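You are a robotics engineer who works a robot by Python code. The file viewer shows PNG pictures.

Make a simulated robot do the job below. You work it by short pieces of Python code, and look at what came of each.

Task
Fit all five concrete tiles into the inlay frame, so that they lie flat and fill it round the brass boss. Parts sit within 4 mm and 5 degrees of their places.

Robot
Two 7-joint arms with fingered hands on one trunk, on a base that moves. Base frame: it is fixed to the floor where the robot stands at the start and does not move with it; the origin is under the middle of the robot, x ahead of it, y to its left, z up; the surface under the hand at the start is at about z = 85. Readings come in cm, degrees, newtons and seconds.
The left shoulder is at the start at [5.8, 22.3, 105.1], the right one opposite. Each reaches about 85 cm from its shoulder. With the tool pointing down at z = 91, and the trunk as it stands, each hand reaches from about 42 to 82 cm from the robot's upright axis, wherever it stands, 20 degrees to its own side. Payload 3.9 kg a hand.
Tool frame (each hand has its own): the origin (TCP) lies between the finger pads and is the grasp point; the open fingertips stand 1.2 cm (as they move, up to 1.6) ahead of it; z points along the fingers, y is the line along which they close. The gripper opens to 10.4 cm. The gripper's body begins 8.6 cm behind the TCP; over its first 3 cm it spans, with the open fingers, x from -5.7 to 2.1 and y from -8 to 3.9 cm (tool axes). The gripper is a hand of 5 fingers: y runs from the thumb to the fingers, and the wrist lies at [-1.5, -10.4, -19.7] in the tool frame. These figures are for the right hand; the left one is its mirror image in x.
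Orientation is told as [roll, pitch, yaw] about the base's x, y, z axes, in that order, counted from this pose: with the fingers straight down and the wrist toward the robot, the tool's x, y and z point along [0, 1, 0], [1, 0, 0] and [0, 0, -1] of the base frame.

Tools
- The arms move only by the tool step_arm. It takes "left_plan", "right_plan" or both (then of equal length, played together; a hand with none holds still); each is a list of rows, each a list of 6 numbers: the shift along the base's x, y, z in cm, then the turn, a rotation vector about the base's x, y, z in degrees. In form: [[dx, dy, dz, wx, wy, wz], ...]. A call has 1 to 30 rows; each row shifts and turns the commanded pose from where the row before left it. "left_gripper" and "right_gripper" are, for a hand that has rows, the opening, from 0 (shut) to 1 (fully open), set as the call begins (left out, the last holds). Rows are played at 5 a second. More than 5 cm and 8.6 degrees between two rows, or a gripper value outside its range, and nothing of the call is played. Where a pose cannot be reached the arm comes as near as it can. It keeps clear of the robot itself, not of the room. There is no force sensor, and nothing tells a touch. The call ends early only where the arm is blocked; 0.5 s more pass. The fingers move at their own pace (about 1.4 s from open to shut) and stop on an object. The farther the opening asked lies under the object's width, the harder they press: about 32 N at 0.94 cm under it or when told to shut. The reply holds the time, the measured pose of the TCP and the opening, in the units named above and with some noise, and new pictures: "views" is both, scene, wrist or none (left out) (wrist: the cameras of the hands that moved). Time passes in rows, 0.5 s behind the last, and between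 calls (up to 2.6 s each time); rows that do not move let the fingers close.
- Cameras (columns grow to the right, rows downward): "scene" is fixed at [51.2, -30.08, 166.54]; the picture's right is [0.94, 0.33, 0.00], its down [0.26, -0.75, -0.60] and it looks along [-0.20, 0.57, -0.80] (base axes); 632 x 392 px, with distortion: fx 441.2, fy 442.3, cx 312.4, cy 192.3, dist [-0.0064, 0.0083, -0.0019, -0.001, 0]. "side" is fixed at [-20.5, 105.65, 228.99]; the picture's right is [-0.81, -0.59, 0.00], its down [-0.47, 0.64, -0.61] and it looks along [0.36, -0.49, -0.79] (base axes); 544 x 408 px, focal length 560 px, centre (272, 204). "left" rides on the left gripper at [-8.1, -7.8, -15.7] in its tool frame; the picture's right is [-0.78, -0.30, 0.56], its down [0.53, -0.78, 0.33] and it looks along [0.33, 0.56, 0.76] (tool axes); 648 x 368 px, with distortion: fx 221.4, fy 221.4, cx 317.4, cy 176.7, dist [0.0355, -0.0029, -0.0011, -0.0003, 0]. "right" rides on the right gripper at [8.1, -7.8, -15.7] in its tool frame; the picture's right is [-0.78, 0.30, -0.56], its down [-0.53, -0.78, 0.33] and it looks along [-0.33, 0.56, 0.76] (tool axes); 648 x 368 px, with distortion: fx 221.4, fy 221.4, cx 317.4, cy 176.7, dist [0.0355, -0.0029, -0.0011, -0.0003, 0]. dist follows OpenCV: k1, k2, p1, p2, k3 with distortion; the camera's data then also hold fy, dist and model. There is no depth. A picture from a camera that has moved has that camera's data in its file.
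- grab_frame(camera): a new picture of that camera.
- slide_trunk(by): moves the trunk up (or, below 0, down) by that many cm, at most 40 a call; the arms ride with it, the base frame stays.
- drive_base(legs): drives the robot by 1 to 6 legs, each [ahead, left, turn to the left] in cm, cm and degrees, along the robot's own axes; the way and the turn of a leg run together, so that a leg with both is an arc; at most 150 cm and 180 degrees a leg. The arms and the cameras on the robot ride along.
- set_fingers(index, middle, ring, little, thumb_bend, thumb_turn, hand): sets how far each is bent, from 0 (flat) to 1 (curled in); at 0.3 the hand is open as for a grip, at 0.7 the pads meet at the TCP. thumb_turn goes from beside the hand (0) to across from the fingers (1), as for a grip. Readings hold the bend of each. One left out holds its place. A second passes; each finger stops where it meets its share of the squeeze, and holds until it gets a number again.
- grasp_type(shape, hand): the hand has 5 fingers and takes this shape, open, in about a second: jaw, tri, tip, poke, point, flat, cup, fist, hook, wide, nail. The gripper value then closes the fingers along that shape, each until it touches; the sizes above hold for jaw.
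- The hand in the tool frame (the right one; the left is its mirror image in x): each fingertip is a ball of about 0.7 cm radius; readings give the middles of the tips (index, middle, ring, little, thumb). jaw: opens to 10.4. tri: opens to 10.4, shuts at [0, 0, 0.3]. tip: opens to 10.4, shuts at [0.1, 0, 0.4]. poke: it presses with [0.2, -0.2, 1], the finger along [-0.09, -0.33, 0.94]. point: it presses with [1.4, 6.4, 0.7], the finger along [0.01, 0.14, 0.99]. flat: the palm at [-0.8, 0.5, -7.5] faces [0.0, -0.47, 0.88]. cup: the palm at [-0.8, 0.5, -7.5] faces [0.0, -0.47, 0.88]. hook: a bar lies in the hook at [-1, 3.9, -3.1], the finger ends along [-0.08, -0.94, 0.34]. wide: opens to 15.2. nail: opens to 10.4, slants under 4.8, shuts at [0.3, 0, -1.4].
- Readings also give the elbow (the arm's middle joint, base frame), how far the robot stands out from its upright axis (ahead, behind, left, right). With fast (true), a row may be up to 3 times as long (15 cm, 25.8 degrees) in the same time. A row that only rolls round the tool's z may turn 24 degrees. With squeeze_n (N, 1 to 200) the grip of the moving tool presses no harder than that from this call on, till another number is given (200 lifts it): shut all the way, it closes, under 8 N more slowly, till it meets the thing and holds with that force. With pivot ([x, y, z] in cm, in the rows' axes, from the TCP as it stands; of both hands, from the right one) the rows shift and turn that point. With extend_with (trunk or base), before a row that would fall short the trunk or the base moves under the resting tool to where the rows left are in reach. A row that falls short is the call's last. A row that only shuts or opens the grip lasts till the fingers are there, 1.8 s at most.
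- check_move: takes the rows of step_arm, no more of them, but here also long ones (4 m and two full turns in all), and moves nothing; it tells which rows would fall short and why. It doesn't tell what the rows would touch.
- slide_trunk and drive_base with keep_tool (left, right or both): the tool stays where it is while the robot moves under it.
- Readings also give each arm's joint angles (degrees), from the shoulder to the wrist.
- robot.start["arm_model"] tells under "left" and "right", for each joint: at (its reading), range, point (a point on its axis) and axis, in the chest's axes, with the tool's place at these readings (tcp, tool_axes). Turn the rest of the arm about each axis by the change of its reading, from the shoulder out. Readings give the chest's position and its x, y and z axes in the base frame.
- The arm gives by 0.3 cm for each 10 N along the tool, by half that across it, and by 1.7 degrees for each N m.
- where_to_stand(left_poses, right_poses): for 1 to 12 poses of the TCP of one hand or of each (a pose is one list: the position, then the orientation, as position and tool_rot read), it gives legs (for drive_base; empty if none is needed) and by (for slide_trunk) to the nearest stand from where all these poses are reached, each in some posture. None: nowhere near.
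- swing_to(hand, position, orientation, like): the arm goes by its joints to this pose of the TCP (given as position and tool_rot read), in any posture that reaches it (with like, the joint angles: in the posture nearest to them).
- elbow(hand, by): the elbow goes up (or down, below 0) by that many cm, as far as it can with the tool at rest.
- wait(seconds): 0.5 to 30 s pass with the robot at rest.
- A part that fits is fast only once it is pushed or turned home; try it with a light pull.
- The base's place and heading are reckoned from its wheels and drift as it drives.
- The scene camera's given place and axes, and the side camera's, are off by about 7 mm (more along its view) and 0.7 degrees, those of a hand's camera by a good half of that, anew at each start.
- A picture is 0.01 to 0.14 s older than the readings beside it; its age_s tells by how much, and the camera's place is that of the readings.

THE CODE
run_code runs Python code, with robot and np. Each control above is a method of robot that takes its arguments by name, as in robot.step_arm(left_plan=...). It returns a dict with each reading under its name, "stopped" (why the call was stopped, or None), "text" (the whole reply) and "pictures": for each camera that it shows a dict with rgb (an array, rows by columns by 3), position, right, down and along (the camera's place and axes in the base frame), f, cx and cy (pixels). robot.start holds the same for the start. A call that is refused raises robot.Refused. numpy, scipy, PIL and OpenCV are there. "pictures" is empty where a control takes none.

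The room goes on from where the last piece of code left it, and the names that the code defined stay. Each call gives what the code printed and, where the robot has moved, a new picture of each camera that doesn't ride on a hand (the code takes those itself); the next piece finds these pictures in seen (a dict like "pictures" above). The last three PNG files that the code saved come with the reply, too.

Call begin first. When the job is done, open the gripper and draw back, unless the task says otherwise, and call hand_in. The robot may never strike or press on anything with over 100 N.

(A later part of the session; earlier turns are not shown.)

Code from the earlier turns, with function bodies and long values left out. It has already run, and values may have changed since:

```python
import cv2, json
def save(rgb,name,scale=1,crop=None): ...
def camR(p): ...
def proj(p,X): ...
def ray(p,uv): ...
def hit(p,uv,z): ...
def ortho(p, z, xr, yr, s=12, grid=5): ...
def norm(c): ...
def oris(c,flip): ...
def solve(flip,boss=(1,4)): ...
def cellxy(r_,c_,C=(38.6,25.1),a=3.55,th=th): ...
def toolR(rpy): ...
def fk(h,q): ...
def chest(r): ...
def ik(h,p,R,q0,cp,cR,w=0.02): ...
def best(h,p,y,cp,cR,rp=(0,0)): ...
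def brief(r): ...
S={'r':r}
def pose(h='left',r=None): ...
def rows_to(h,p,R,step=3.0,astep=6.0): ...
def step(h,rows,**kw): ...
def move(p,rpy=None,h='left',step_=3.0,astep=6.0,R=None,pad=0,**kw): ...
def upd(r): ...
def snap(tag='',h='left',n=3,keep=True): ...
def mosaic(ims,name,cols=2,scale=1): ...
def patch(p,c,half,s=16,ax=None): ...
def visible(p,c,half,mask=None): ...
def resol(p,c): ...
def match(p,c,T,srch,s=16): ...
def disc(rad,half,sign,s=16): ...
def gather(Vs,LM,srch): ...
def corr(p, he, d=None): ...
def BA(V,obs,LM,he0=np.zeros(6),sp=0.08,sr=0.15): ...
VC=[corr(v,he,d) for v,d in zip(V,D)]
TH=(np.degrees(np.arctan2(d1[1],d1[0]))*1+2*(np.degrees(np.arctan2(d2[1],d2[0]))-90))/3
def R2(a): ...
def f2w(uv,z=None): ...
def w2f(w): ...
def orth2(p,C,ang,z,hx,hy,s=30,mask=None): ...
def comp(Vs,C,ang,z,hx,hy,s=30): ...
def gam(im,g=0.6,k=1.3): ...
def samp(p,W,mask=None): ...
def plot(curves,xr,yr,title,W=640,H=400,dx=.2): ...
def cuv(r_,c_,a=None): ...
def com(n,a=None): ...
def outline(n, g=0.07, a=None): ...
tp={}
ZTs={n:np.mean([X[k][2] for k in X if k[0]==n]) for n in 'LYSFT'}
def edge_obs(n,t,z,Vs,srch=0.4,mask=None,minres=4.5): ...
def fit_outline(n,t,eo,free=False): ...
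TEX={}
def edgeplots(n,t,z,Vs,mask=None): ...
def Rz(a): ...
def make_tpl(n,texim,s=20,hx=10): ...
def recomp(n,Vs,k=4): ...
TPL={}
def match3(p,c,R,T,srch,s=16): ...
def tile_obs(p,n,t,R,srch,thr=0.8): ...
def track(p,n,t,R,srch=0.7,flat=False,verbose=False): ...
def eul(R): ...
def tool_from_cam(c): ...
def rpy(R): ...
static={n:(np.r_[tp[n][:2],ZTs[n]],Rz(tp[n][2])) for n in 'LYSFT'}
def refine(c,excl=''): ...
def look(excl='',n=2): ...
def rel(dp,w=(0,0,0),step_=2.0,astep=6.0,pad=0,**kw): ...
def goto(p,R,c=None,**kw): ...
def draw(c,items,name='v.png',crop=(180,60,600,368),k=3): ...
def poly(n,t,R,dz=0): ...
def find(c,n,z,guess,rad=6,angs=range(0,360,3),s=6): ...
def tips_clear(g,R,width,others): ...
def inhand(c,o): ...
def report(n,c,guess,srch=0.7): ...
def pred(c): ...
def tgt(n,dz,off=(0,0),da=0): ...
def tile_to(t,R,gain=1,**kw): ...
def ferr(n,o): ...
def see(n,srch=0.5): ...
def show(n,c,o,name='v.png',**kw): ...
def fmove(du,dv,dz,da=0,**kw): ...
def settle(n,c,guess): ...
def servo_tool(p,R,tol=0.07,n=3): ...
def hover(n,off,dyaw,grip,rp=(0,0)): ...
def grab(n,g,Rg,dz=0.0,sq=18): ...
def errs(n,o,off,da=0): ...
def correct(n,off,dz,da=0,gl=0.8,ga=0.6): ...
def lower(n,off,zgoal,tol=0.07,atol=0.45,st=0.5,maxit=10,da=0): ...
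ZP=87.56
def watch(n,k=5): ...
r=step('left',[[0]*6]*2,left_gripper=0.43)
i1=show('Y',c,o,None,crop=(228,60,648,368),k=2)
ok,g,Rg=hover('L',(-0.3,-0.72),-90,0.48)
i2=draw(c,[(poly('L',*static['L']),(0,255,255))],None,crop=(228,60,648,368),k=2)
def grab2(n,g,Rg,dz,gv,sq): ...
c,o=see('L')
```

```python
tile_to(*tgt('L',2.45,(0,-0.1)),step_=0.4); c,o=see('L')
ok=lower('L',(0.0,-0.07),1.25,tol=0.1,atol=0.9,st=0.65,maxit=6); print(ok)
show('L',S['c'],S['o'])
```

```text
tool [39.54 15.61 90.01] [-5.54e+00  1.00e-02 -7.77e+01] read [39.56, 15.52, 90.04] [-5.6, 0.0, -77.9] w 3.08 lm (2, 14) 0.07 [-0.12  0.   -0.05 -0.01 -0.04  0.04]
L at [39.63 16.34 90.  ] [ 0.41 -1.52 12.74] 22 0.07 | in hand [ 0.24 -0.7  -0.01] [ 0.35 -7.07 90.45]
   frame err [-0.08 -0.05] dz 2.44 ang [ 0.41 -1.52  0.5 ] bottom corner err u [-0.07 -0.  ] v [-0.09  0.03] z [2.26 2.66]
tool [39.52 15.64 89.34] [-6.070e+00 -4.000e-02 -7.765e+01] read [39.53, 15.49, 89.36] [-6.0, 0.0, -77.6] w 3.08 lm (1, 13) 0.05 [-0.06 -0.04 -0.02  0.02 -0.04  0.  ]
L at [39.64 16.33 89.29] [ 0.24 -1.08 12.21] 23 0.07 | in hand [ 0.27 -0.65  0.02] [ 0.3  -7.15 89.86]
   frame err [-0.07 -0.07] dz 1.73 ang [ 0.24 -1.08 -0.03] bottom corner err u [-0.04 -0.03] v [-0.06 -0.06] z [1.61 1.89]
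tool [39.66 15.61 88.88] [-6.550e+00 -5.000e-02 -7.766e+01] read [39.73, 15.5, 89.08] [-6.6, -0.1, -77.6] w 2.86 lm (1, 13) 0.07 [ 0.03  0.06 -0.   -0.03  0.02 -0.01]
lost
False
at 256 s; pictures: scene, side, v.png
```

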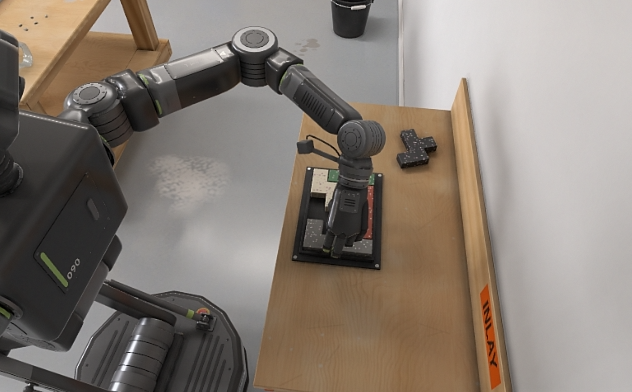

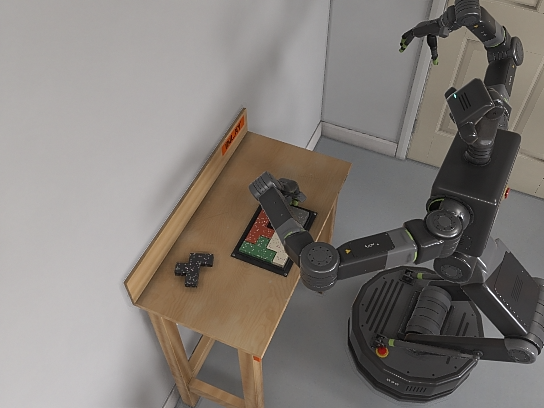

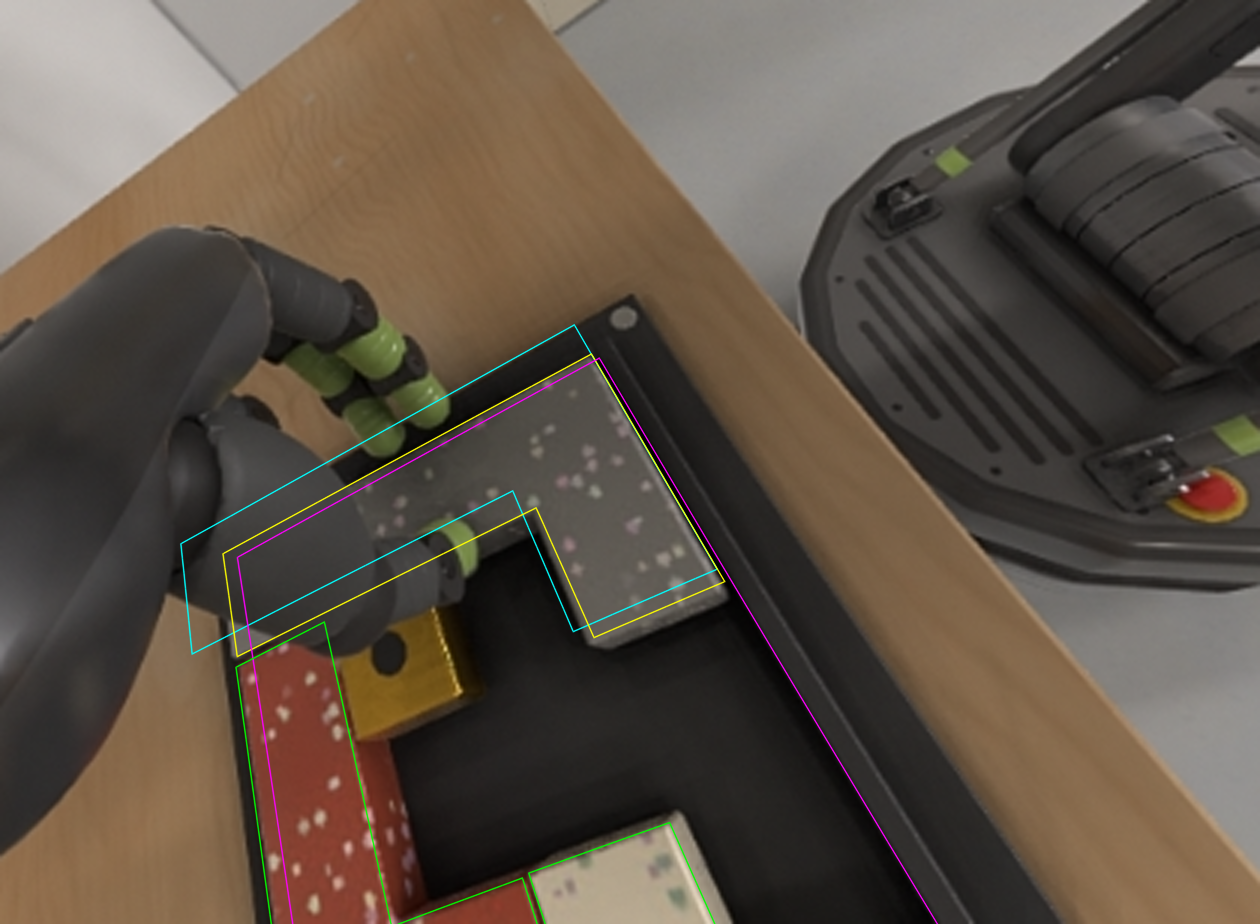

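```python
r=step('left',[[0]*6]*2,left_gripper=0.45)
rel([0,0,4],step_=1); c=look(); o=report('L',c,tgt('L',0)); 
if o: ferr('L',o)
move([44,26,97],[0,0,-20]); c=look(); o=report('L',c,o[:2] if o else tgt('L',0)); ferr('L',o)
show('L',c,o,crop=(228,0,648,368))
```

```text
tool [39.65 15.54 92.74] [-6.550e+00 -4.000e-02 -7.766e+01] read [39.71, 15.51, 92.72] [-6.6, 0.0, -77.7] w 4.61 lm (1, 14) 0.07 [-0.03  0.02 -0.07 -0.02  0.01  0.07]
L at [39.79 16.58 87.56] [-0.26 -0.26 11.56] 22 0.05 | in hand [ 0.95 -0.99  5.1 ] [-0.13 -6.81 89.21]
   frame err [0.13 0.14] dz 0.00 ang [-0.26 -0.26 -0.69] bottom corner err u [0.11 0.2 ] v [0.03 0.21] z [-0.05  0.05]
tool [43.96 26.07 97.05] [  0.18  -0.11 -20.18] read [44.02, 26.1, 97.01] [0.0, -0.1, -20.2] w 4.61 lm (3, 133) 0.1 [ 0.02  0.04  0.04  0.02 -0.01  0.03]
L at [39.79 16.58 87.59] [ 0.31 -0.11 11.58] 40 0.05 | in hand [-10.38  -0.66   9.42] [ 0.22  0.08 31.76]
   frame err [0.13 0.15] dz 0.03 ang [ 0.31 -0.11 -0.66] bottom corner err u [0.11 0.19] v [0.07 0.23] z [0.01 0.06]
at 263 s; pictures: scene, side, v.png
```

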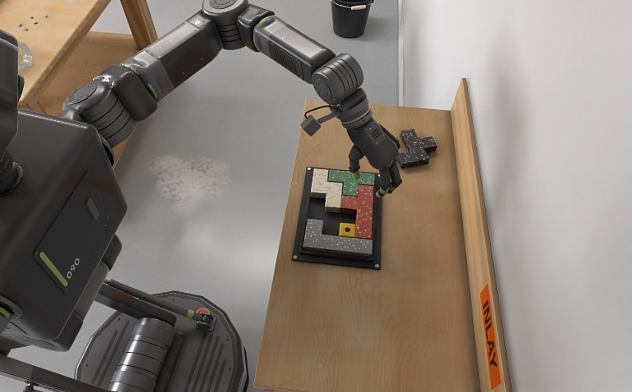

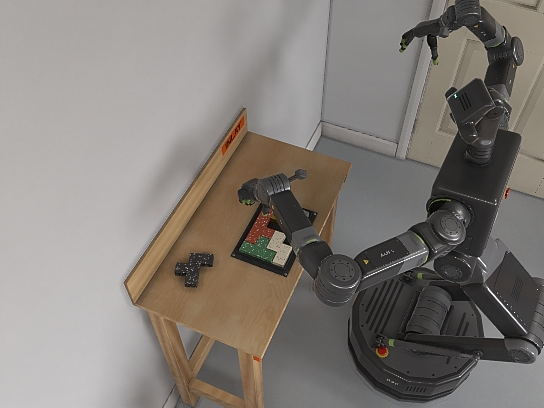

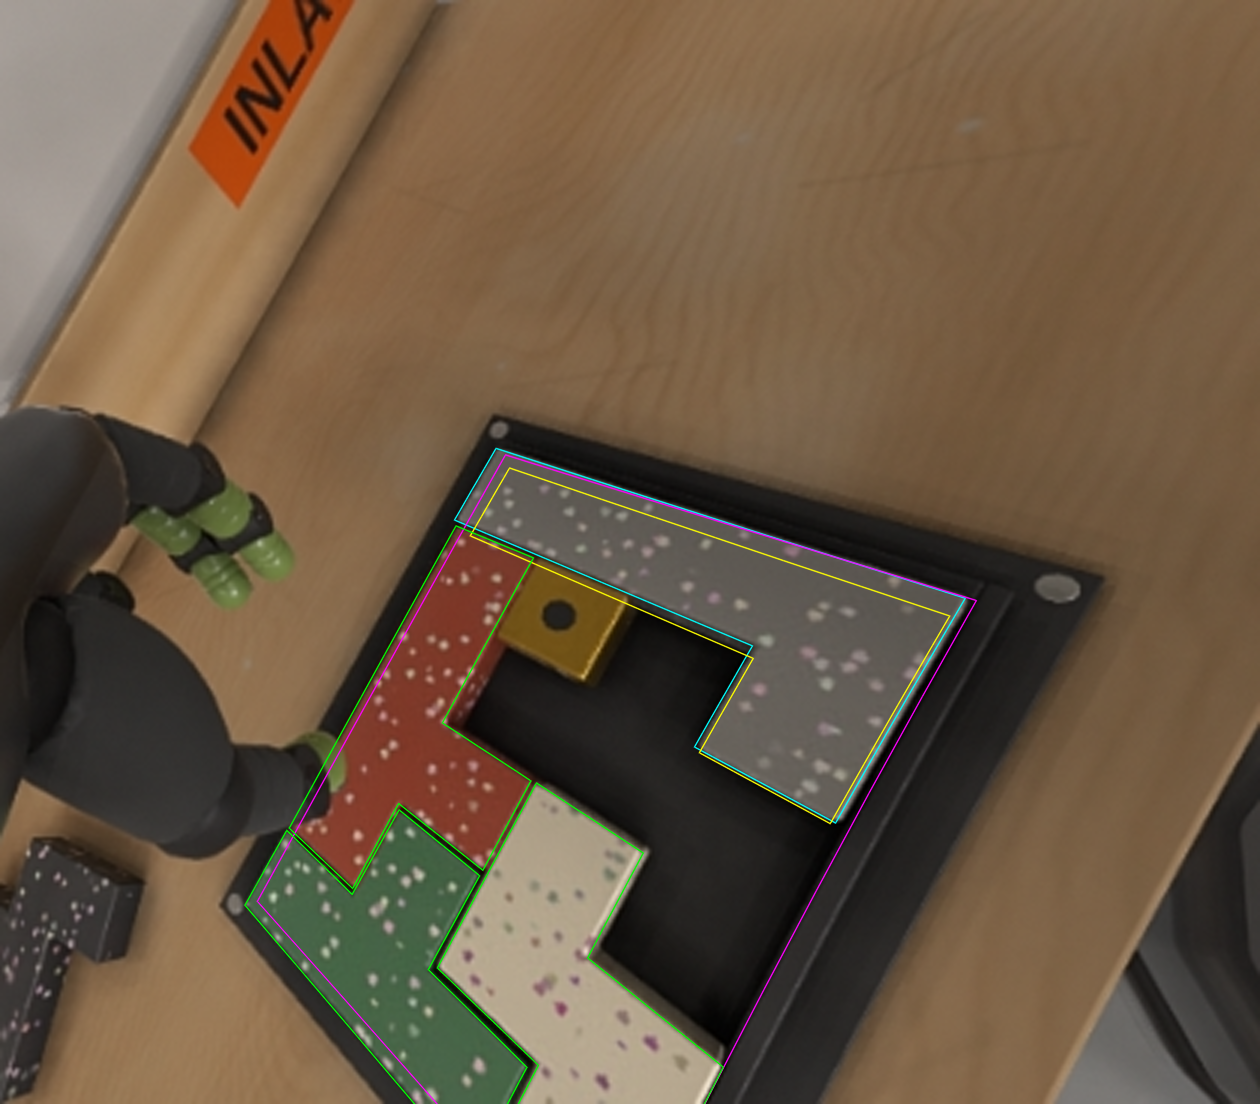

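```python
settle('L',c,o)
r=step('left',[[0]*6]*2,left_gripper=0.68); thumb=np.array(r['left_fingertips'][4]); print(thumb)
Rp=toolR([0,0,TH-90])
def thumb_uv(c): p,R=c['T']; w=p+R@thumb; return np.r_[w2f(w),w[2]]
def tcp_for(u,v,z): return np.r_[f2w([u,v]),z]-Rp@thumb
move(tcp_for(-1.75,-5.3,93),R=Rp); c=look('L'); goto(tcp_for(-1.75,-5.3,89.0),Rp); c=look('L'); print(thumb_uv(c))
goto(tcp_for(-1.75,-5.4,86.85),Rp,step_=0.7); c=look('L'); print(thumb_uv(c))
def chk(n):
    c=look(n); o=track(c,n,*static[n],flat=True); static[n]=o[:2]; print('thumb',np.round(thumb_uv(c),2),o[2]); ferr(n,o); return c,o
c,o=chk('L'); show('L',c,o)
```

```text
frame err [0.14 0.14] dz 0.00 ang [ 0.    0.   -0.66] bottom corner err u [0.11 0.19] v [0.05 0.21] z [0. 0.]
[-0.02 -4.3   0.27]
tool [39.41 14.84 93.27] [ -0.4   -0.   -77.74] read [39.34, 14.8, 93.28] [-0.2, -0.2, -77.9] w 6.99 lm (1, 12) 0.05 [ 0.13 -0.01 -0.01  0.01  0.08 -0.02]
tool [39.38 15.08 89.23] [ 1.300e-01 -7.000e-02 -7.776e+01] read [39.36, 14.99, 89.2] [0.1, 0.1, -77.7] w 6.99 lm (1, 10) 0.06 [-0.11  0.   -0.07 -0.03 -0.06 -0.02]
[-1.68804063 -5.19238856 88.95684297]
tool [39.42 14.94 87.16] [ 4.000e-02 -1.000e-02 -7.773e+01] read [39.39, 14.84, 87.17] [0.1, 0.1, -77.7] w 6.99 lm (1, 11) 0.05 [ 0.1   0.06 -0.01 -0.04  0.05 -0.02]
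[-1.67358828 -5.33512068 86.8931512 ]
tool [39.42 14.94 87.17] [ 4.000e-02 -1.000e-02 -7.774e+01] read [39.39, 14.84, 87.17] [0.1, 0.1, -77.7] w 6.99 lm (1, 11) 0.06 [ 0.09  0.06 -0.01 -0.04  0.05 -0.02]
thumb [-1.67 -5.34 86.9 ] 23
   frame err [0.14 0.14] dz 0.00 ang [ 0.    0.   -0.77] bottom corner err u [0.1 0.2] v [0.03 0.22] z [0. 0.]
at 271 s; pictures: scene, side, v.png
```

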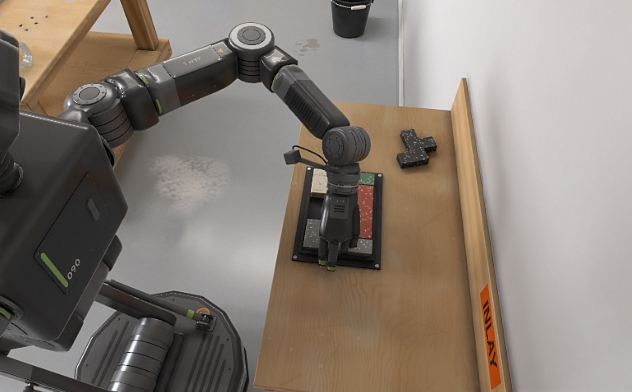

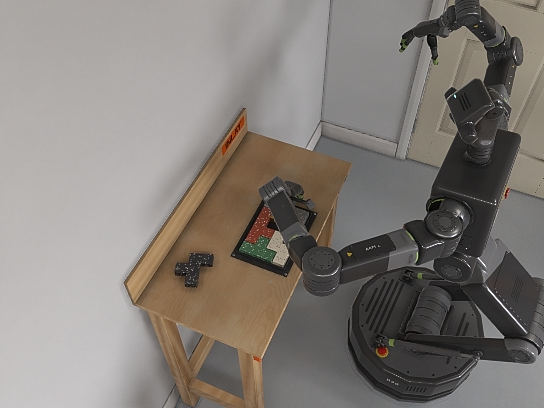

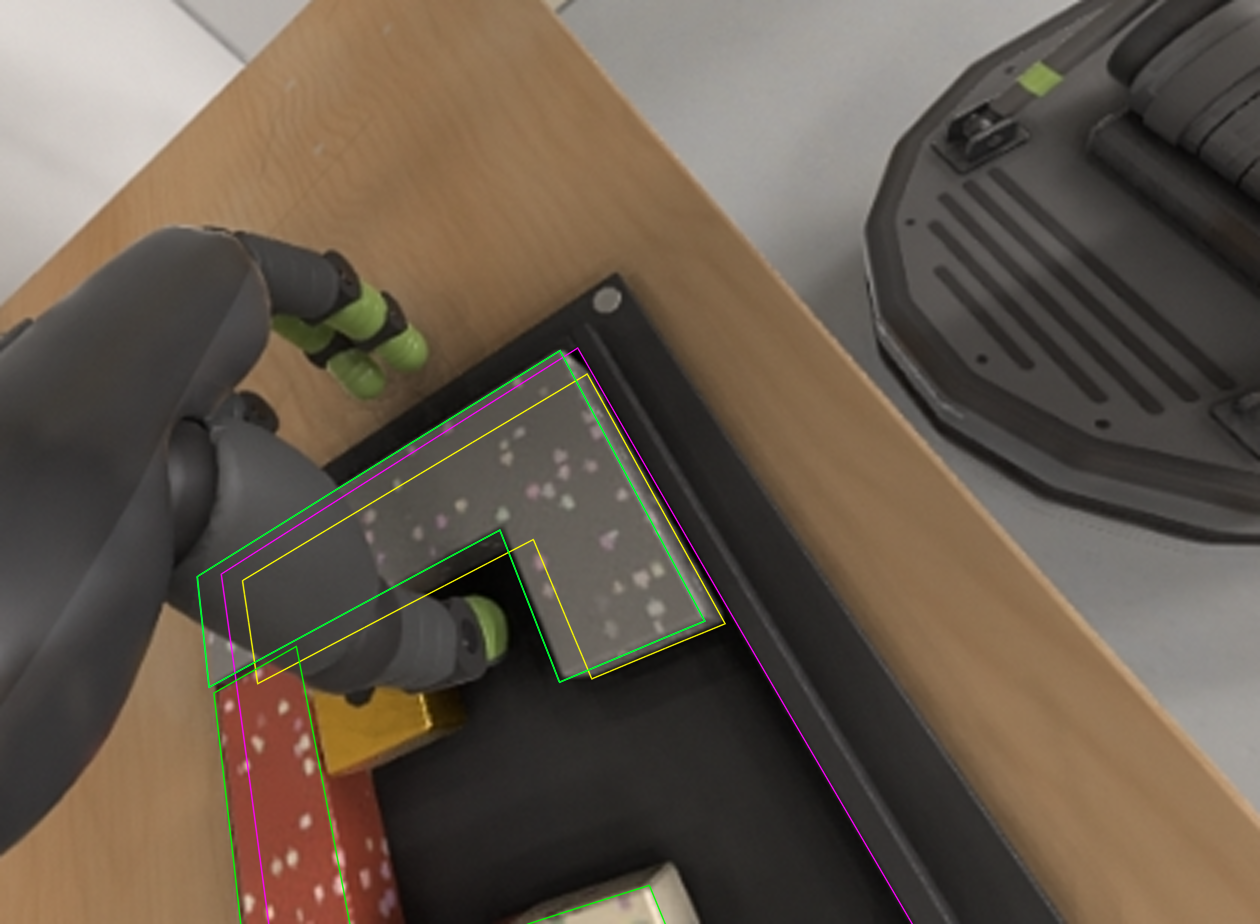

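```python
def thumb_to(u,v):
    t=thumb_uv(S['c']); fmove(u-t[0],v-t[1],0,step_=0.25)
thumb_to(-2.55,-6.0); c,o=chk('L')
for i in range(5):
    e,a,z=errs('L',o,(0,0))
    if e[0]<-0.09: break
    fmove(-0.15,0,0); c,o=chk('L')
thumb_to(-1.9,-6.15); c,o=chk('L')
for i in range(5):
    e,a,z=errs('L',o,(0,0))
    if e[1]<-0.09: break
    fmove(0,-0.15,0); c,o=chk('L')
show('L',c,o)
```

```text
tool [38.65 14.02 87.19] [  0.16  -0.14 -77.72] read [38.63, 13.94, 87.17] [0.1, 0.1, -77.7] w 6.99 lm (1, 8) 0.07 [-0.05 -0.02 -0.08 -0.01 -0.03  0.  ]
thumb [-2.63 -6.07 86.91] 19
   frame err [0.13 0.15] dz 0.00 ang [ 0.    0.   -0.61] bottom corner err u [0.11 0.18] v [0.07 0.22] z [0. 0.]
tool [38.58 14.04 87.21] [  0.13  -0.14 -77.8 ] read [38.58, 13.92, 87.26] [0.1, 0.1, -77.7] w 6.99 lm (1, 9) 0.08 [-0.06  0.03 -0.07 -0.05 -0.06 -0.11]
thumb [-2.69 -6.04 86.93] 19
   frame err [0.13 0.15] dz 0.00 ang [ 0.    0.   -0.69] bottom corner err u [0.1  0.19] v [0.05 0.22] z [0. 0.]
tool [38.43 14.02 87.24] [ 2.000e-02  0.000e+00 -7.778e+01] read [38.38, 14.07, 87.23] [0.2, 0.1, -77.6] w 6.99 lm (1, 8) 0.05 [-0.05  0.08 -0.08 -0.07 -0.04 -0.01]
thumb [-2.84 -6.02 86.97] 19
   frame err [0.14 0.15] dz 0.00 ang [ 0.    0.   -0.62] bottom corner err u [0.11 0.19] v [0.06 0.22] z [0. 0.]
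tool [38.33 13.97 87.18] [ 9.000e-02 -6.000e-02 -7.781e+01] read [38.29, 13.92, 87.28] [0.2, 0.1, -77.7] w 6.99 lm (2, 9) 0.16 [ 0.08  0.02 -0.01 -0.04  0.04 -0.05]
thumb [-2.94 -6.05 86.91] 19
   frame err [0.11 0.15] dz 0.00 ang [ 0.    0.   -0.47] bottom corner err u [0.09 0.14] v [0.08 0.2 ] z [0. 0.]
tool [38.17 13.88 87.18] [ 1.100e-01 -3.000e-02 -7.785e+01] read [38.27, 13.93, 87.22] [0.2, 0.0, -77.9] w 7.07 lm (2, 9) 0.13 [-0.11  0.04 -0.03 -0.06 -0.05 -0.02]
thumb [-3.12 -6.1  86.91] 20
   frame err [-0.05  0.14] dz 0.00 ang [0.   0.   0.08] bottom corner err u [-0.05 -0.04] v [0.13 0.15] z [0. 0.]
tool [38.05 13.87 87.12] [ 6.00e-02  0.00e+00 -7.79e+01] read [37.95, 13.87, 87.22] [0.2, 0.1, -77.9] w 7.37 lm (2, 9) 0.11 [ 0.02  0.07 -0.02 -0.07  0.02  0.02]
thumb [-3.23 -6.09 86.85] 19
   frame err [-0.05  0.13] dz 0.00 ang [0.   0.   0.08] bottom corner err u [-0.05 -0.04] v [0.12 0.14] z [0. 0.]
tool [39.26 14.11 87.21] [  0.2   -0.11 -77.77] read [39.11, 13.93, 87.2] [0.1, -0.1, -77.9] w 7.26 lm (1, 9) 0.07 [-0.1   0.03 -0.12 -0.05 -0.05 -0.  ]
thumb [-2.   -6.12 86.93] 21
   frame err [-0.06  0.15] dz 0.00 ang [0.   0.   0.01] bottom corner err u [-0.06 -0.06] v [0.14 0.15] z [0. 0.]
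tool [39.38 13.95 87.22] [  0.09   0.   -77.76] read [39.42, 13.89, 87.25] [0.1, 0.0, -77.9] w 7.26 lm (2, 9) 0.14 [-0.13 -0.03 -0.08 -0.03 -0.06 -0.02]
thumb [-1.92 -6.3  86.95] 21
   frame err [-0.04  0.14] dz 0.00 ang [0.   0.   0.09] bottom corner err u [-0.05 -0.04] v [0.13 0.15] z [0. 0.]
tool [39.36 13.78 87.15] [ 1.200e-01 -1.000e-02 -7.774e+01] read [39.28, 13.76, 87.14] [0.1, 0.0, -77.9] w 7.25 lm (2, 9) 0.14 [-0.04  0.07  0.04 -0.05 -0.03 -0.11]
thumb [-1.98 -6.45 86.88] 21
   frame err [-0.05  0.13] dz 0.00 ang [ 0.  0. -0.] bottom corner err u [-0.05 -0.05] v [0.13 0.13] z [0. 0.]
tool [39.38 13.71 87.19] [ 6.000e-02 -4.000e-02 -7.774e+01] read [39.3, 13.71, 87.15] [0.1, -0.1, -77.9] w 6.87 lm (2, 9) 0.11 [-0.05  0.03  0.02 -0.02 -0.02 -0.03]
thumb [-1.97 -6.53 86.92] 21
   frame err [-0.03  0.09] dz 0.00 ang [ 0.    0.   -0.07] bottom corner err u [-0.04 -0.03] v [0.08 0.1 ] z [0. 0.]
tool [39.44 13.54 87.13] [  0.18  -0.08 -77.71] read [39.36, 13.54, 87.06] [0.1, 0.0, -77.9] w 7.21 lm (2, 9) 0.09 [-0.06  0.1  -0.1  -0.04  0.    0.02]
thumb [-1.96 -6.71 86.85] 21
   frame err [-0.05 -0.07] dz 0.00 ang [ 0.    0.   -0.03] bottom corner err u [-0.05 -0.05] v [-0.07 -0.06] z [0. 0.]
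tool [39.42 13.44 87.15] [  0.11  -0.15 -77.8 ] read [39.37, 13.4, 87.16] [0.1, 0.0, -77.9] w 7.15 lm (2, 9) 0.09 [-0.07  0.04  0.   -0.02 -0.02 -0.03]
thumb [-1.99 -6.8  86.86] 21
   frame err [-0.04 -0.06] dz 0.00 ang [ 0.   0.  -0.1] bottom corner err u [-0.05 -0.04] v [-0.08 -0.05] z [0. 0.]
at 285 s; pictures: scene, side, v.png
```

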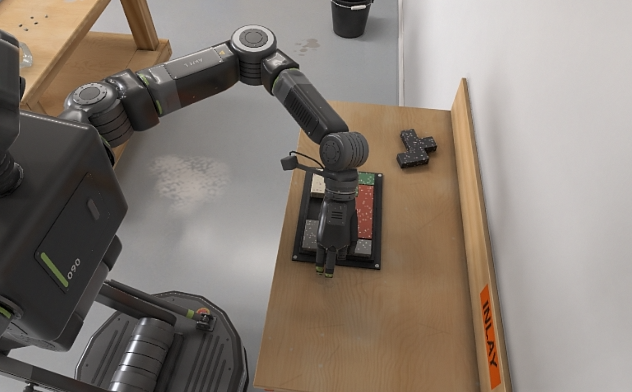

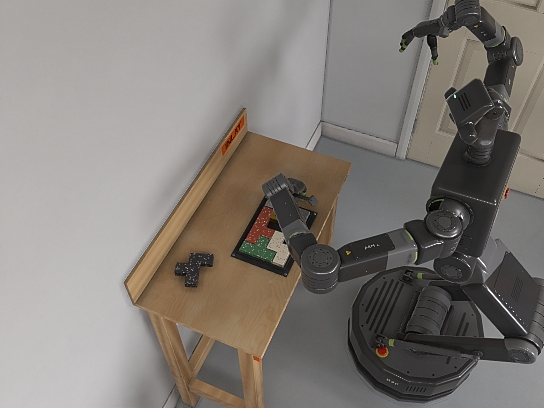

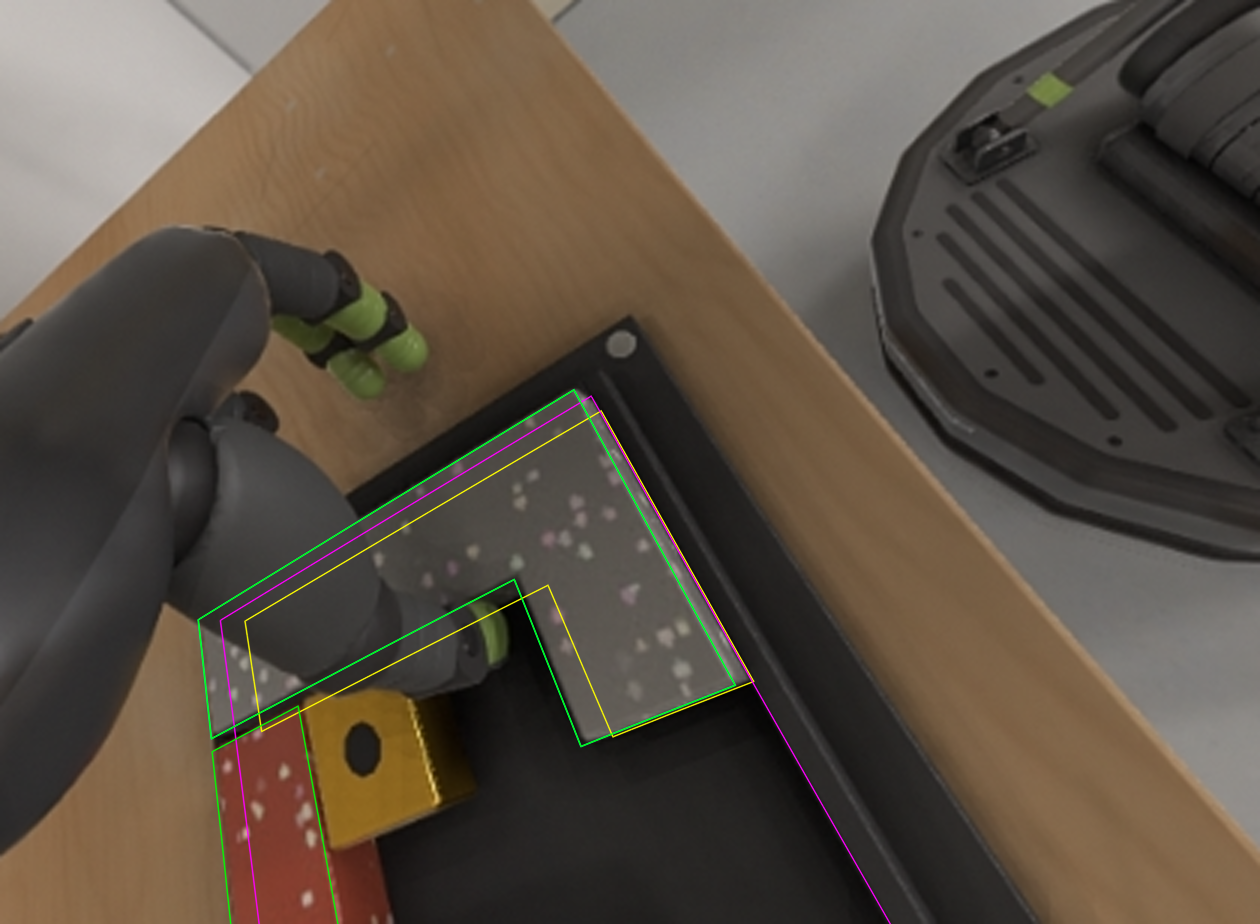

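```python
fmove(0.2,1.2,0,step_=0.4); rel([0,0,6],step_=1.5)
VP=[]
for p,y in [([45,24,95],-30),([46,30,95],10)]:
    move(p,[0,0,y]); c=look('LYST'); VP.append(c)
    for n in 'LYST':
        o=track(c,n,*static[n],flat=True)
        if o: print(n,o[2],end=''); ferr(n,o)
VF=[]
for p,y in [([46,50,94],0),([49,53,92],32),([52,50,93],55)]:
    move(p,[0,0,y]); c=look(); VF.append(c); o=track(c,'F',*static['F'],flat=True); print(o and (np.round(o[0]-static['F'][0],2),np.round(eul(o[1])[2]-tp['F'][2],2),o[2:]),S['r']['left_joint angles'])
ims=[]
for c in VF:
    im=orth2(c,tp['F'][:2],tp['F'][2],ZTs['F'],7,7,36)[0]; im=gam(im,0.7,1.2); pts=(7-outline('F'))[:,::-1]*36
    for a in pts: cv2.drawMarker(im,tuple(int(round(x)) for x in a),(0,255,255),cv2.MARKER_CROSS,30,1)
    ims.append(im)
mosaic(ims,'m.png',3)
mosaic(edgeplots('F',tp['F'],ZTs['F'],VF+[VC[11]]),'pr.png',4)
ims=[]
for c in VP:
    im=gam(orth2(c,f2w([-1.5,-2]),TH,ZP,7,9,40)[0],0.7,1.2); pts=(np.array([7-1.5,9-2])-outline('F')-com('F'))[:,::-1]*40
    cv2.polylines(im,[(pts*8).astype(np.int32)],True,(0,255,255),1,cv2.LINE_AA,3); ims.append(im)
mosaic(ims,'m2.png')
```

```text
tool [45.06 23.98 95.1 ] [ -0.25   0.24 -30.13] read [45.01, 23.99, 95.01] [-0.3, 0.3, -30.0] w 7.25 lm (3, 16) 0.07 [-0.05  0.02 -0.02 -0.03 -0.04 -0.  ]
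L 40   frame err [-0.05 -0.07] dz 0.00 ang [ 0.    0.   -0.07] bottom corner err u [-0.05 -0.04] v [-0.08 -0.06] z [0. 0.]
Y 32   frame err [-0.04  0.11] dz 0.00 ang [0.   0.   0.18] bottom corner err u [-0.06 -0.01] v [0.09 0.11] z [0. 0.]
S 10   frame err [-0.09  0.07] dz 0.00 ang [ 0.    0.   -0.03] bottom corner err u [-0.09 -0.08] v [0.07 0.07] z [0. 0.]
T 19   frame err [-0.    0.17] dz 0.00 ang [ 0.    0.   -0.54] bottom corner err u [-0.04  0.02] v [0.12 0.22] z [0. 0.]
tool [45.98 29.89 94.99] [ 0.13 -0.12 10.29] read [45.9, 29.96, 94.91] [0.0, 0.1, 10.2] w 7.25 lm (2, 2) 0.07 [-0.07  0.    0.04  0.03 -0.03  0.05]
L 30   frame err [-0.06 -0.07] dz 0.00 ang [ 0.    0.   -0.02] bottom corner err u [-0.06 -0.06] v [-0.08 -0.07] z [0. 0.]
Y 37   frame err [-0.05  0.1 ] dz 0.00 ang [0.   0.   0.19] bottom corner err u [-0.08 -0.03] v [0.08 0.11] z [0. 0.]
S 13   frame err [-0.1   0.03] dz 0.00 ang [0.   0.   0.05] bottom corner err u [-0.1  -0.09] v [0.03 0.03] z [0. 0.]
T 27   frame err [-0.02  0.14] dz 0.00 ang [ 0.    0.   -0.45] bottom corner err u [-0.06  0.  ] v [0.1  0.18] z [0. 0.]
tool [46.12 49.99 93.99] [ 0.15 -0.45 -0.27] read [46.1, 50.14, 94.03] [0.2, -0.3, -0.3] w 7.25 lm (1, 66) 0.07 [ 0.04 -0.01  0.03  0.04 -0.    0.02]
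(array([-0., -0.,  0.]), np.float64(0.02), (46, 0.0669964701766119)) [106.3, 64.2, -101.2, 63.4, 101.8, -53.8, -11.7]
tool [49.02 52.79 92.1 ] [ 0.18  0.15 31.93] read [48.92, 52.86, 92.03] [0.2, 0.2, 32.1] w 7.25 lm (1, 50) 0.06 [ 0.01 -0.01 -0.15  0.02  0.05  0.04]
(array([-0.01, -0.  ,  0.  ]), np.float64(0.0), (49, 0.0387441615291067)) [108.9, 56.7, -111.4, 59.6, 82.5, -52.3, 32.4]
tool [52.14 49.94 92.98] [-4.600e-01 -3.000e-02  5.499e+01] read [52.14, 50.12, 93.03] [-0.3, 0.0, 54.9] w 7.25 lm (0, 48) 0.13 [ 0.05 -0.04 -0.05  0.03  0.04 -0.  ]
(array([-0.,  0.,  0.]), np.float64(0.1), (47, 0.11302249859378373)) [111.6, 45.1, -119.0, 54.6, 76.8, -61.7, 63.0]
at 300 s; pictures: scene, side, m.png, pr.png, m2.png
```

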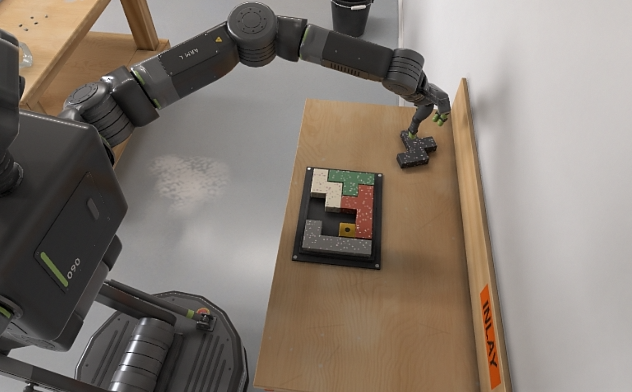

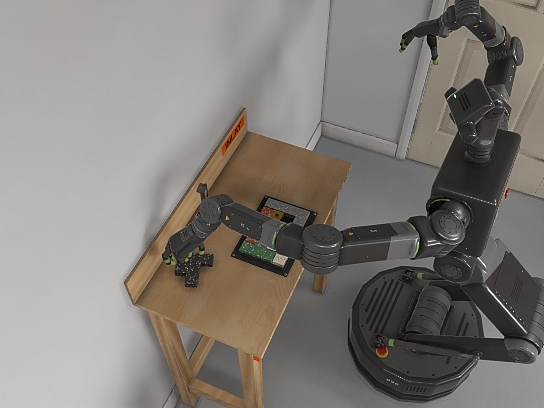

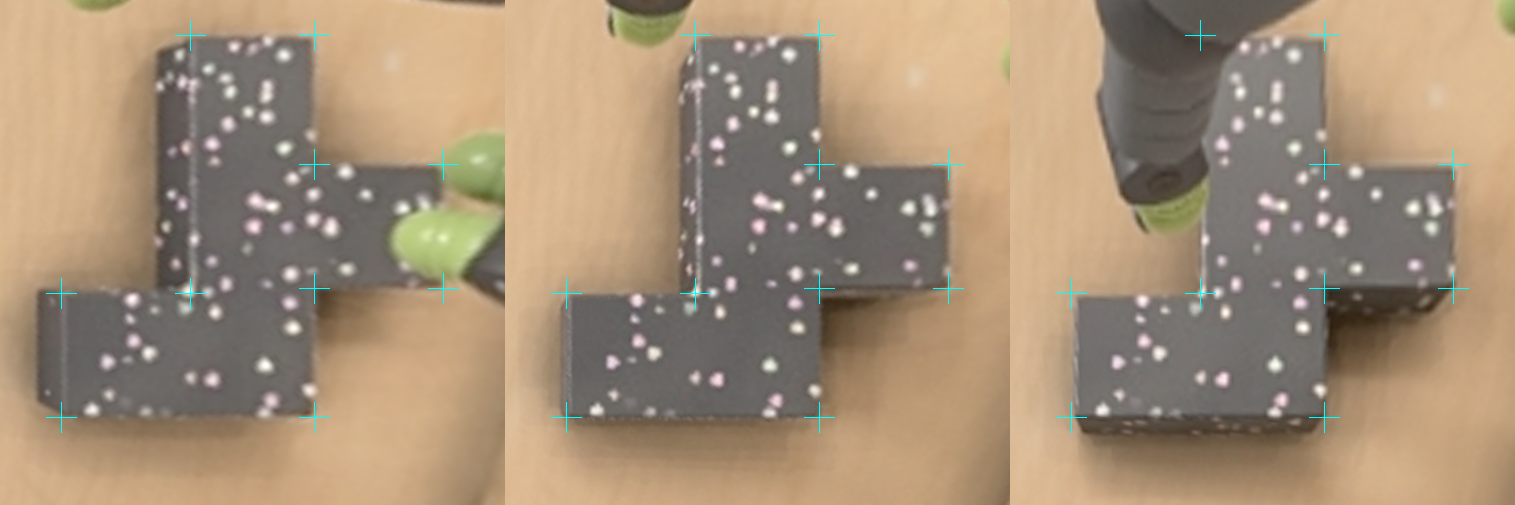

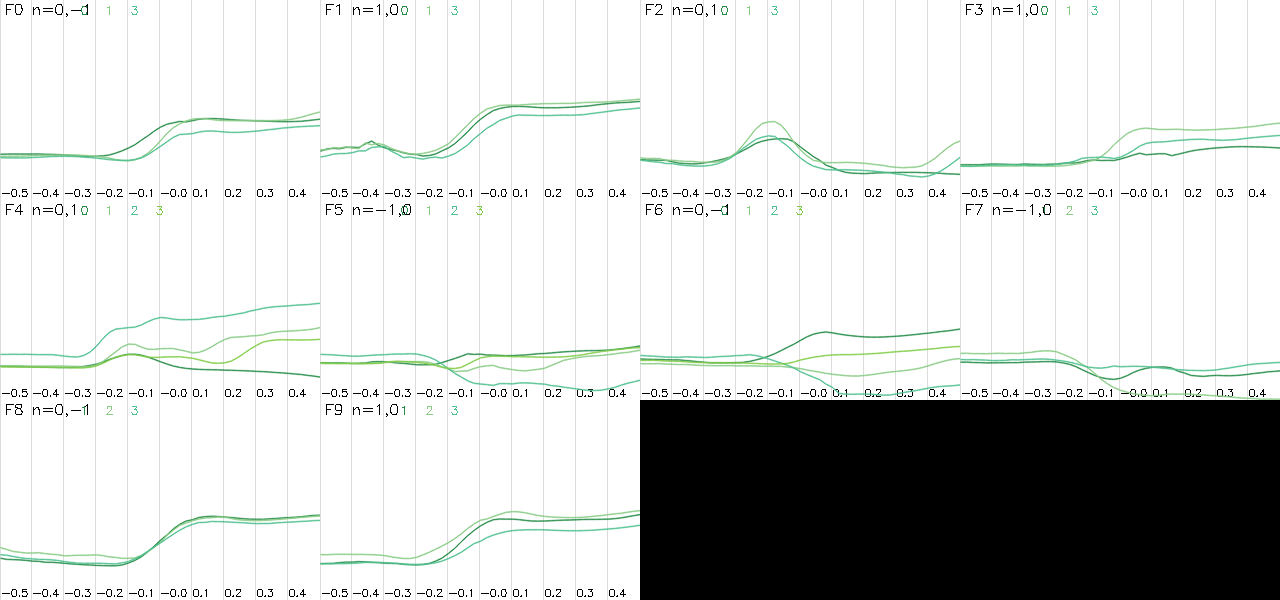

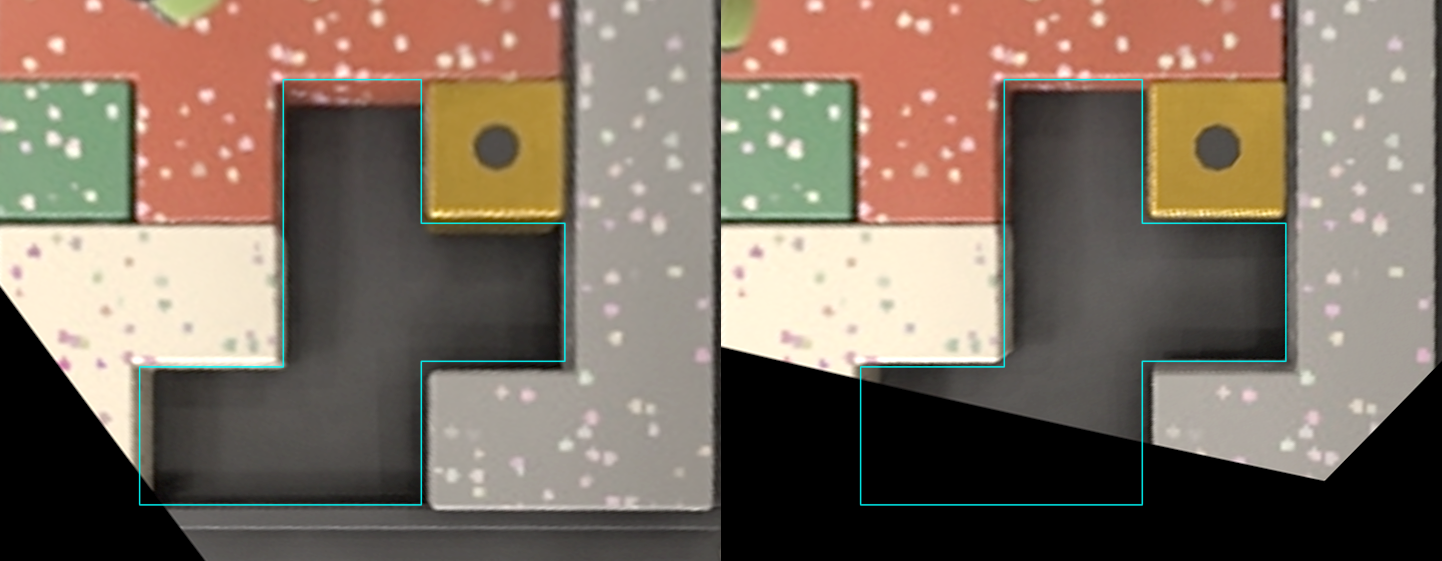

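```python
for n in 'LYST':
    o=track(VP[0],n,*static[n],flat=True); static[n]=o[:2]
TEX['F']=orth2(VF[1],tp['F'][:2],tp['F'][2],ZTs['F'],10,10,20)[0]; TPL['F']=make_tpl('F',TEX['F'])
t,R=static['F']; g=t+R@np.array([0.5,-1.8,0]); print(tips_clear(g,toolR([0,0,eul(R)[2]-90]),8.4,'F'))
move([51,50,93],[0,0,32])
ok,g,Rg=hover('F',(0.5,-1.8),-90,0.8)
if ok: grab2('F',g,Rg,-0.2,0.0,24)
```

```text
[('idx', 23.5, {'F': 1.39}), ('mid', 22.9, {'F': 1.38}), ('th', 13.9, {'F': 1.47})]
tool [52.59 50.29 90.99] [-2.200e-01 -2.000e-02  3.185e+01] read [52.48, 50.34, 91.07] [-0.3, 0.1, 31.8] w 8.53 lm (0, 39) 0.1 [ 0.05 -0.06 -0.06  0.02  0.02 -0.03]
tool [52.5  50.48 89.36] [ 0.3  -0.06 32.4 ] read [52.46, 50.58, 89.31] [0.2, 0.1, 32.4] w 8.53 lm (0, 37) 0.1 [-0.02 -0.1  -0.03  0.05 -0.02 -0.  ]
hover ok True (array([ 0.  ,  0.03, -0.06]), (37, 0.03505255706329252)) [105.0, 49.7, -112.5, 53.5, 83.3, -49.0, 35.2]
tool [52.52 50.48 87.09] [-1.40e-01  1.00e-02  3.19e+01] read [52.4, 50.63, 87.18] [-0.1, 0.2, 31.8] w 8.53 lm (0, 36) 0.09 [-0.02 -0.02 -0.06  0.01 -0.02  0.01]
tool [52.37 50.37 86.92] [-0.19 -0.04 31.83] read [52.21, 50.38, 86.95] [0.0, 0.2, 31.8] w 8.53 lm (0, 36) 0.09 [ 0.06 -0.09 -0.05  0.04  0.02 -0.02]
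tool [52.47 50.36 86.86] [-0.16  0.2  32.42] read [52.4, 50.54, 86.75] [-0.1, 0.1, 32.5] w 8.53 lm (0, 36) 0.04 [-0.01 -0.03  0.01  0.02 -0.    0.  ]
tool [52.43 50.47 86.88] [-0.18  0.09 32.41] read [52.38, 50.6, 86.87] [-0.1, 0.1, 32.3] w 8.53 lm (0, 36) 0.09 [ 0.06 -0.11 -0.06  0.05  0.03 -0.01]
F at [51.2  49.09 87.02] [-9.0000e-02 -1.0000e-02  1.2216e+02] 36 0.03 | in hand [-0.5  -1.78 -0.14] [-0.18 -0.19 89.76]
6.52 [[-0.87, 4.01, 0.51], [0.84, 3.97, 0.42], [2.57, -0.59, -6.43], [3.66, -0.64, -6.86], [0.0, -4.0, 0.26]]
tool [52.33 50.58 86.81] [-0.14  0.12 32.44] read [52.36, 50.6, 86.86] [-0.2, 0.1, 32.3] w 6.52 lm (0, 0) 0 0
F at [51.09 49.19 86.98] [-2.0000e-02 -4.0000e-02  1.2225e+02] 34 0.03 | in hand [-0.51 -1.8  -0.17] [-0.14 -0.18 89.81]
tool [52.34 50.7  88.31] [-1.800e-01 -3.000e-02  3.236e+01] read [52.25, 50.66, 88.38] [-0.1, 0.1, 32.3] w 6.38 lm (0, 0) 0 0
F at [51.08 49.3  88.46] [ -0.48  -0.56 122.16] 34 0.03 | in hand [-0.51 -1.81 -0.14] [-0.45 -0.74 89.8 ]
[[-0.87, 4.01, 0.39], [0.85, 4.0, 0.35], [2.48, -0.44, -6.57], [3.7, -0.59, -6.94], [0.0, -4.0, 0.26]]
at 313 s; pictures: scene, side, v.png
```

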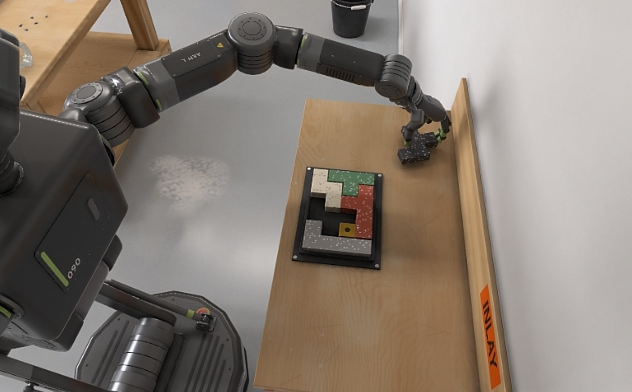

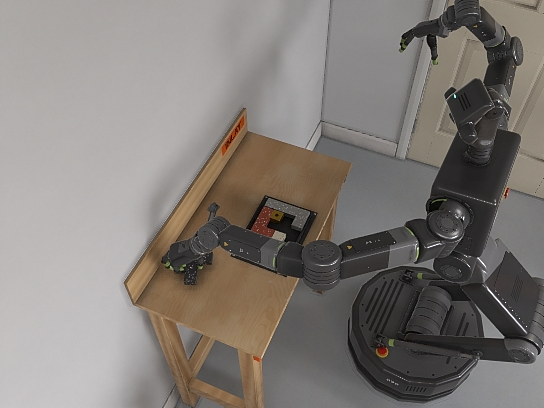

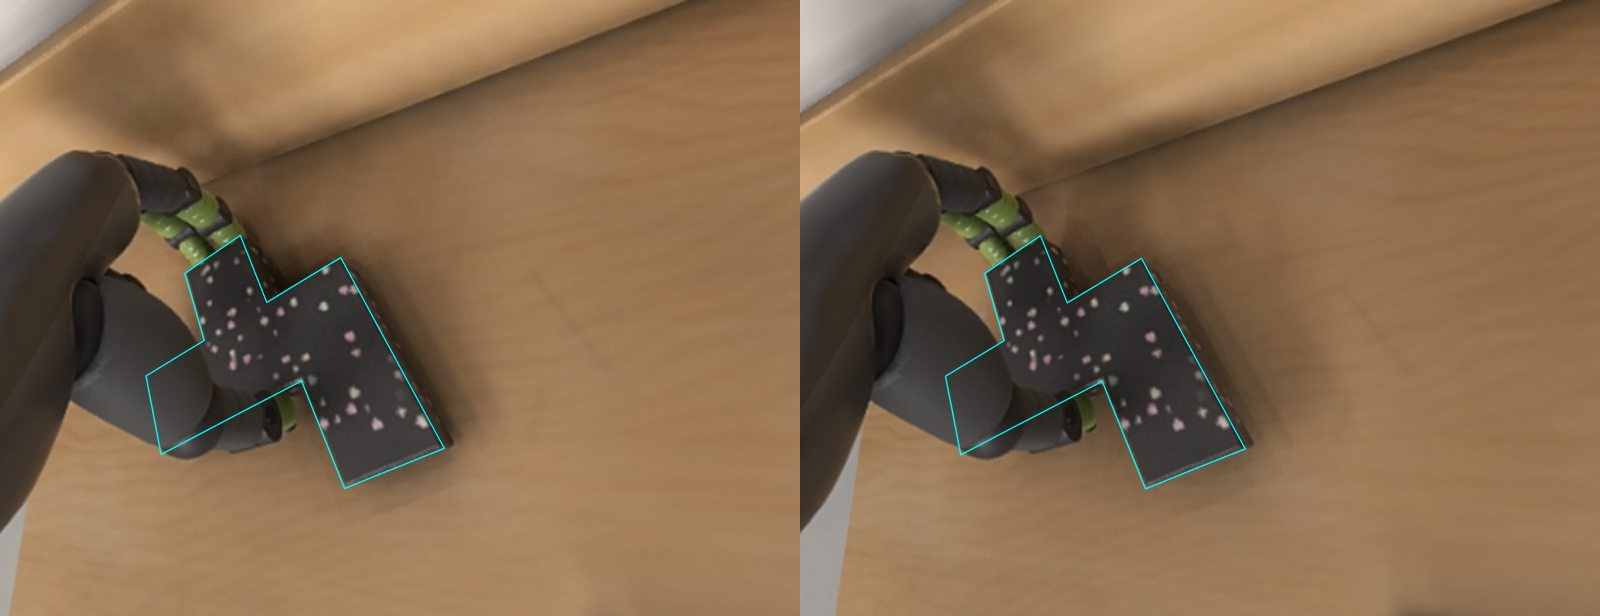

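```python
tile_to(np.array([42,50,88.5]),Rz(75),step_=1.2,astep=4); c=look(); o=report('F',c,pred(c))
tile_to(np.array([34,47.5,88.5]),Rz(TH),step_=1.2,astep=4); c=look(); o=report('F',c,pred(c))
print(S['r']['left_joint angles'],S['r']['left_fingertips'])
draw(c,[(poly('F',*o[:2]),(0,255,255))])
```

```text
tool [44.03 49.85 88.28] [ -0.71   0.64 -14.96] read [43.95, 49.94, 88.41] [-0.7, 0.8, -15.0] w 6.38 lm (1, 42) 0.12 [0.14 0.02 0.07 0.06 0.07 0.04]
F at [42.15 49.83 88.43] [ 6.000e-02 -4.600e-01  7.478e+01] 35 0.04 | in hand [-0.51 -1.82 -0.12] [-0.57 -1.17 89.74]
tool [34.91 45.93 88.39] [ -0.85   0.24 -77.28] read [34.85, 45.96, 88.51] [-0.8, 0.3, -77.3] w 6.39 lm (3, 80) 0.11 [ 0.01 -0.02 -0.03 -0.   -0.02  0.03]
F at [34.01 47.59 88.51] [-0.31 -0.7  12.45] 35 0.05 | in hand [-0.51 -1.82 -0.11] [-0.55 -1.56 89.73]
[92.7, 64.0, -89.6, 53.3, 126.7, -92.0, -96.0] [[-0.87, 4.01, 0.39], [0.85, 4.0, 0.35], [2.48, -0.44, -6.57], [3.7, -0.59, -6.94], [0.0, -4.0, 0.26]]
at 321 s; pictures: scene, side, v.png
```

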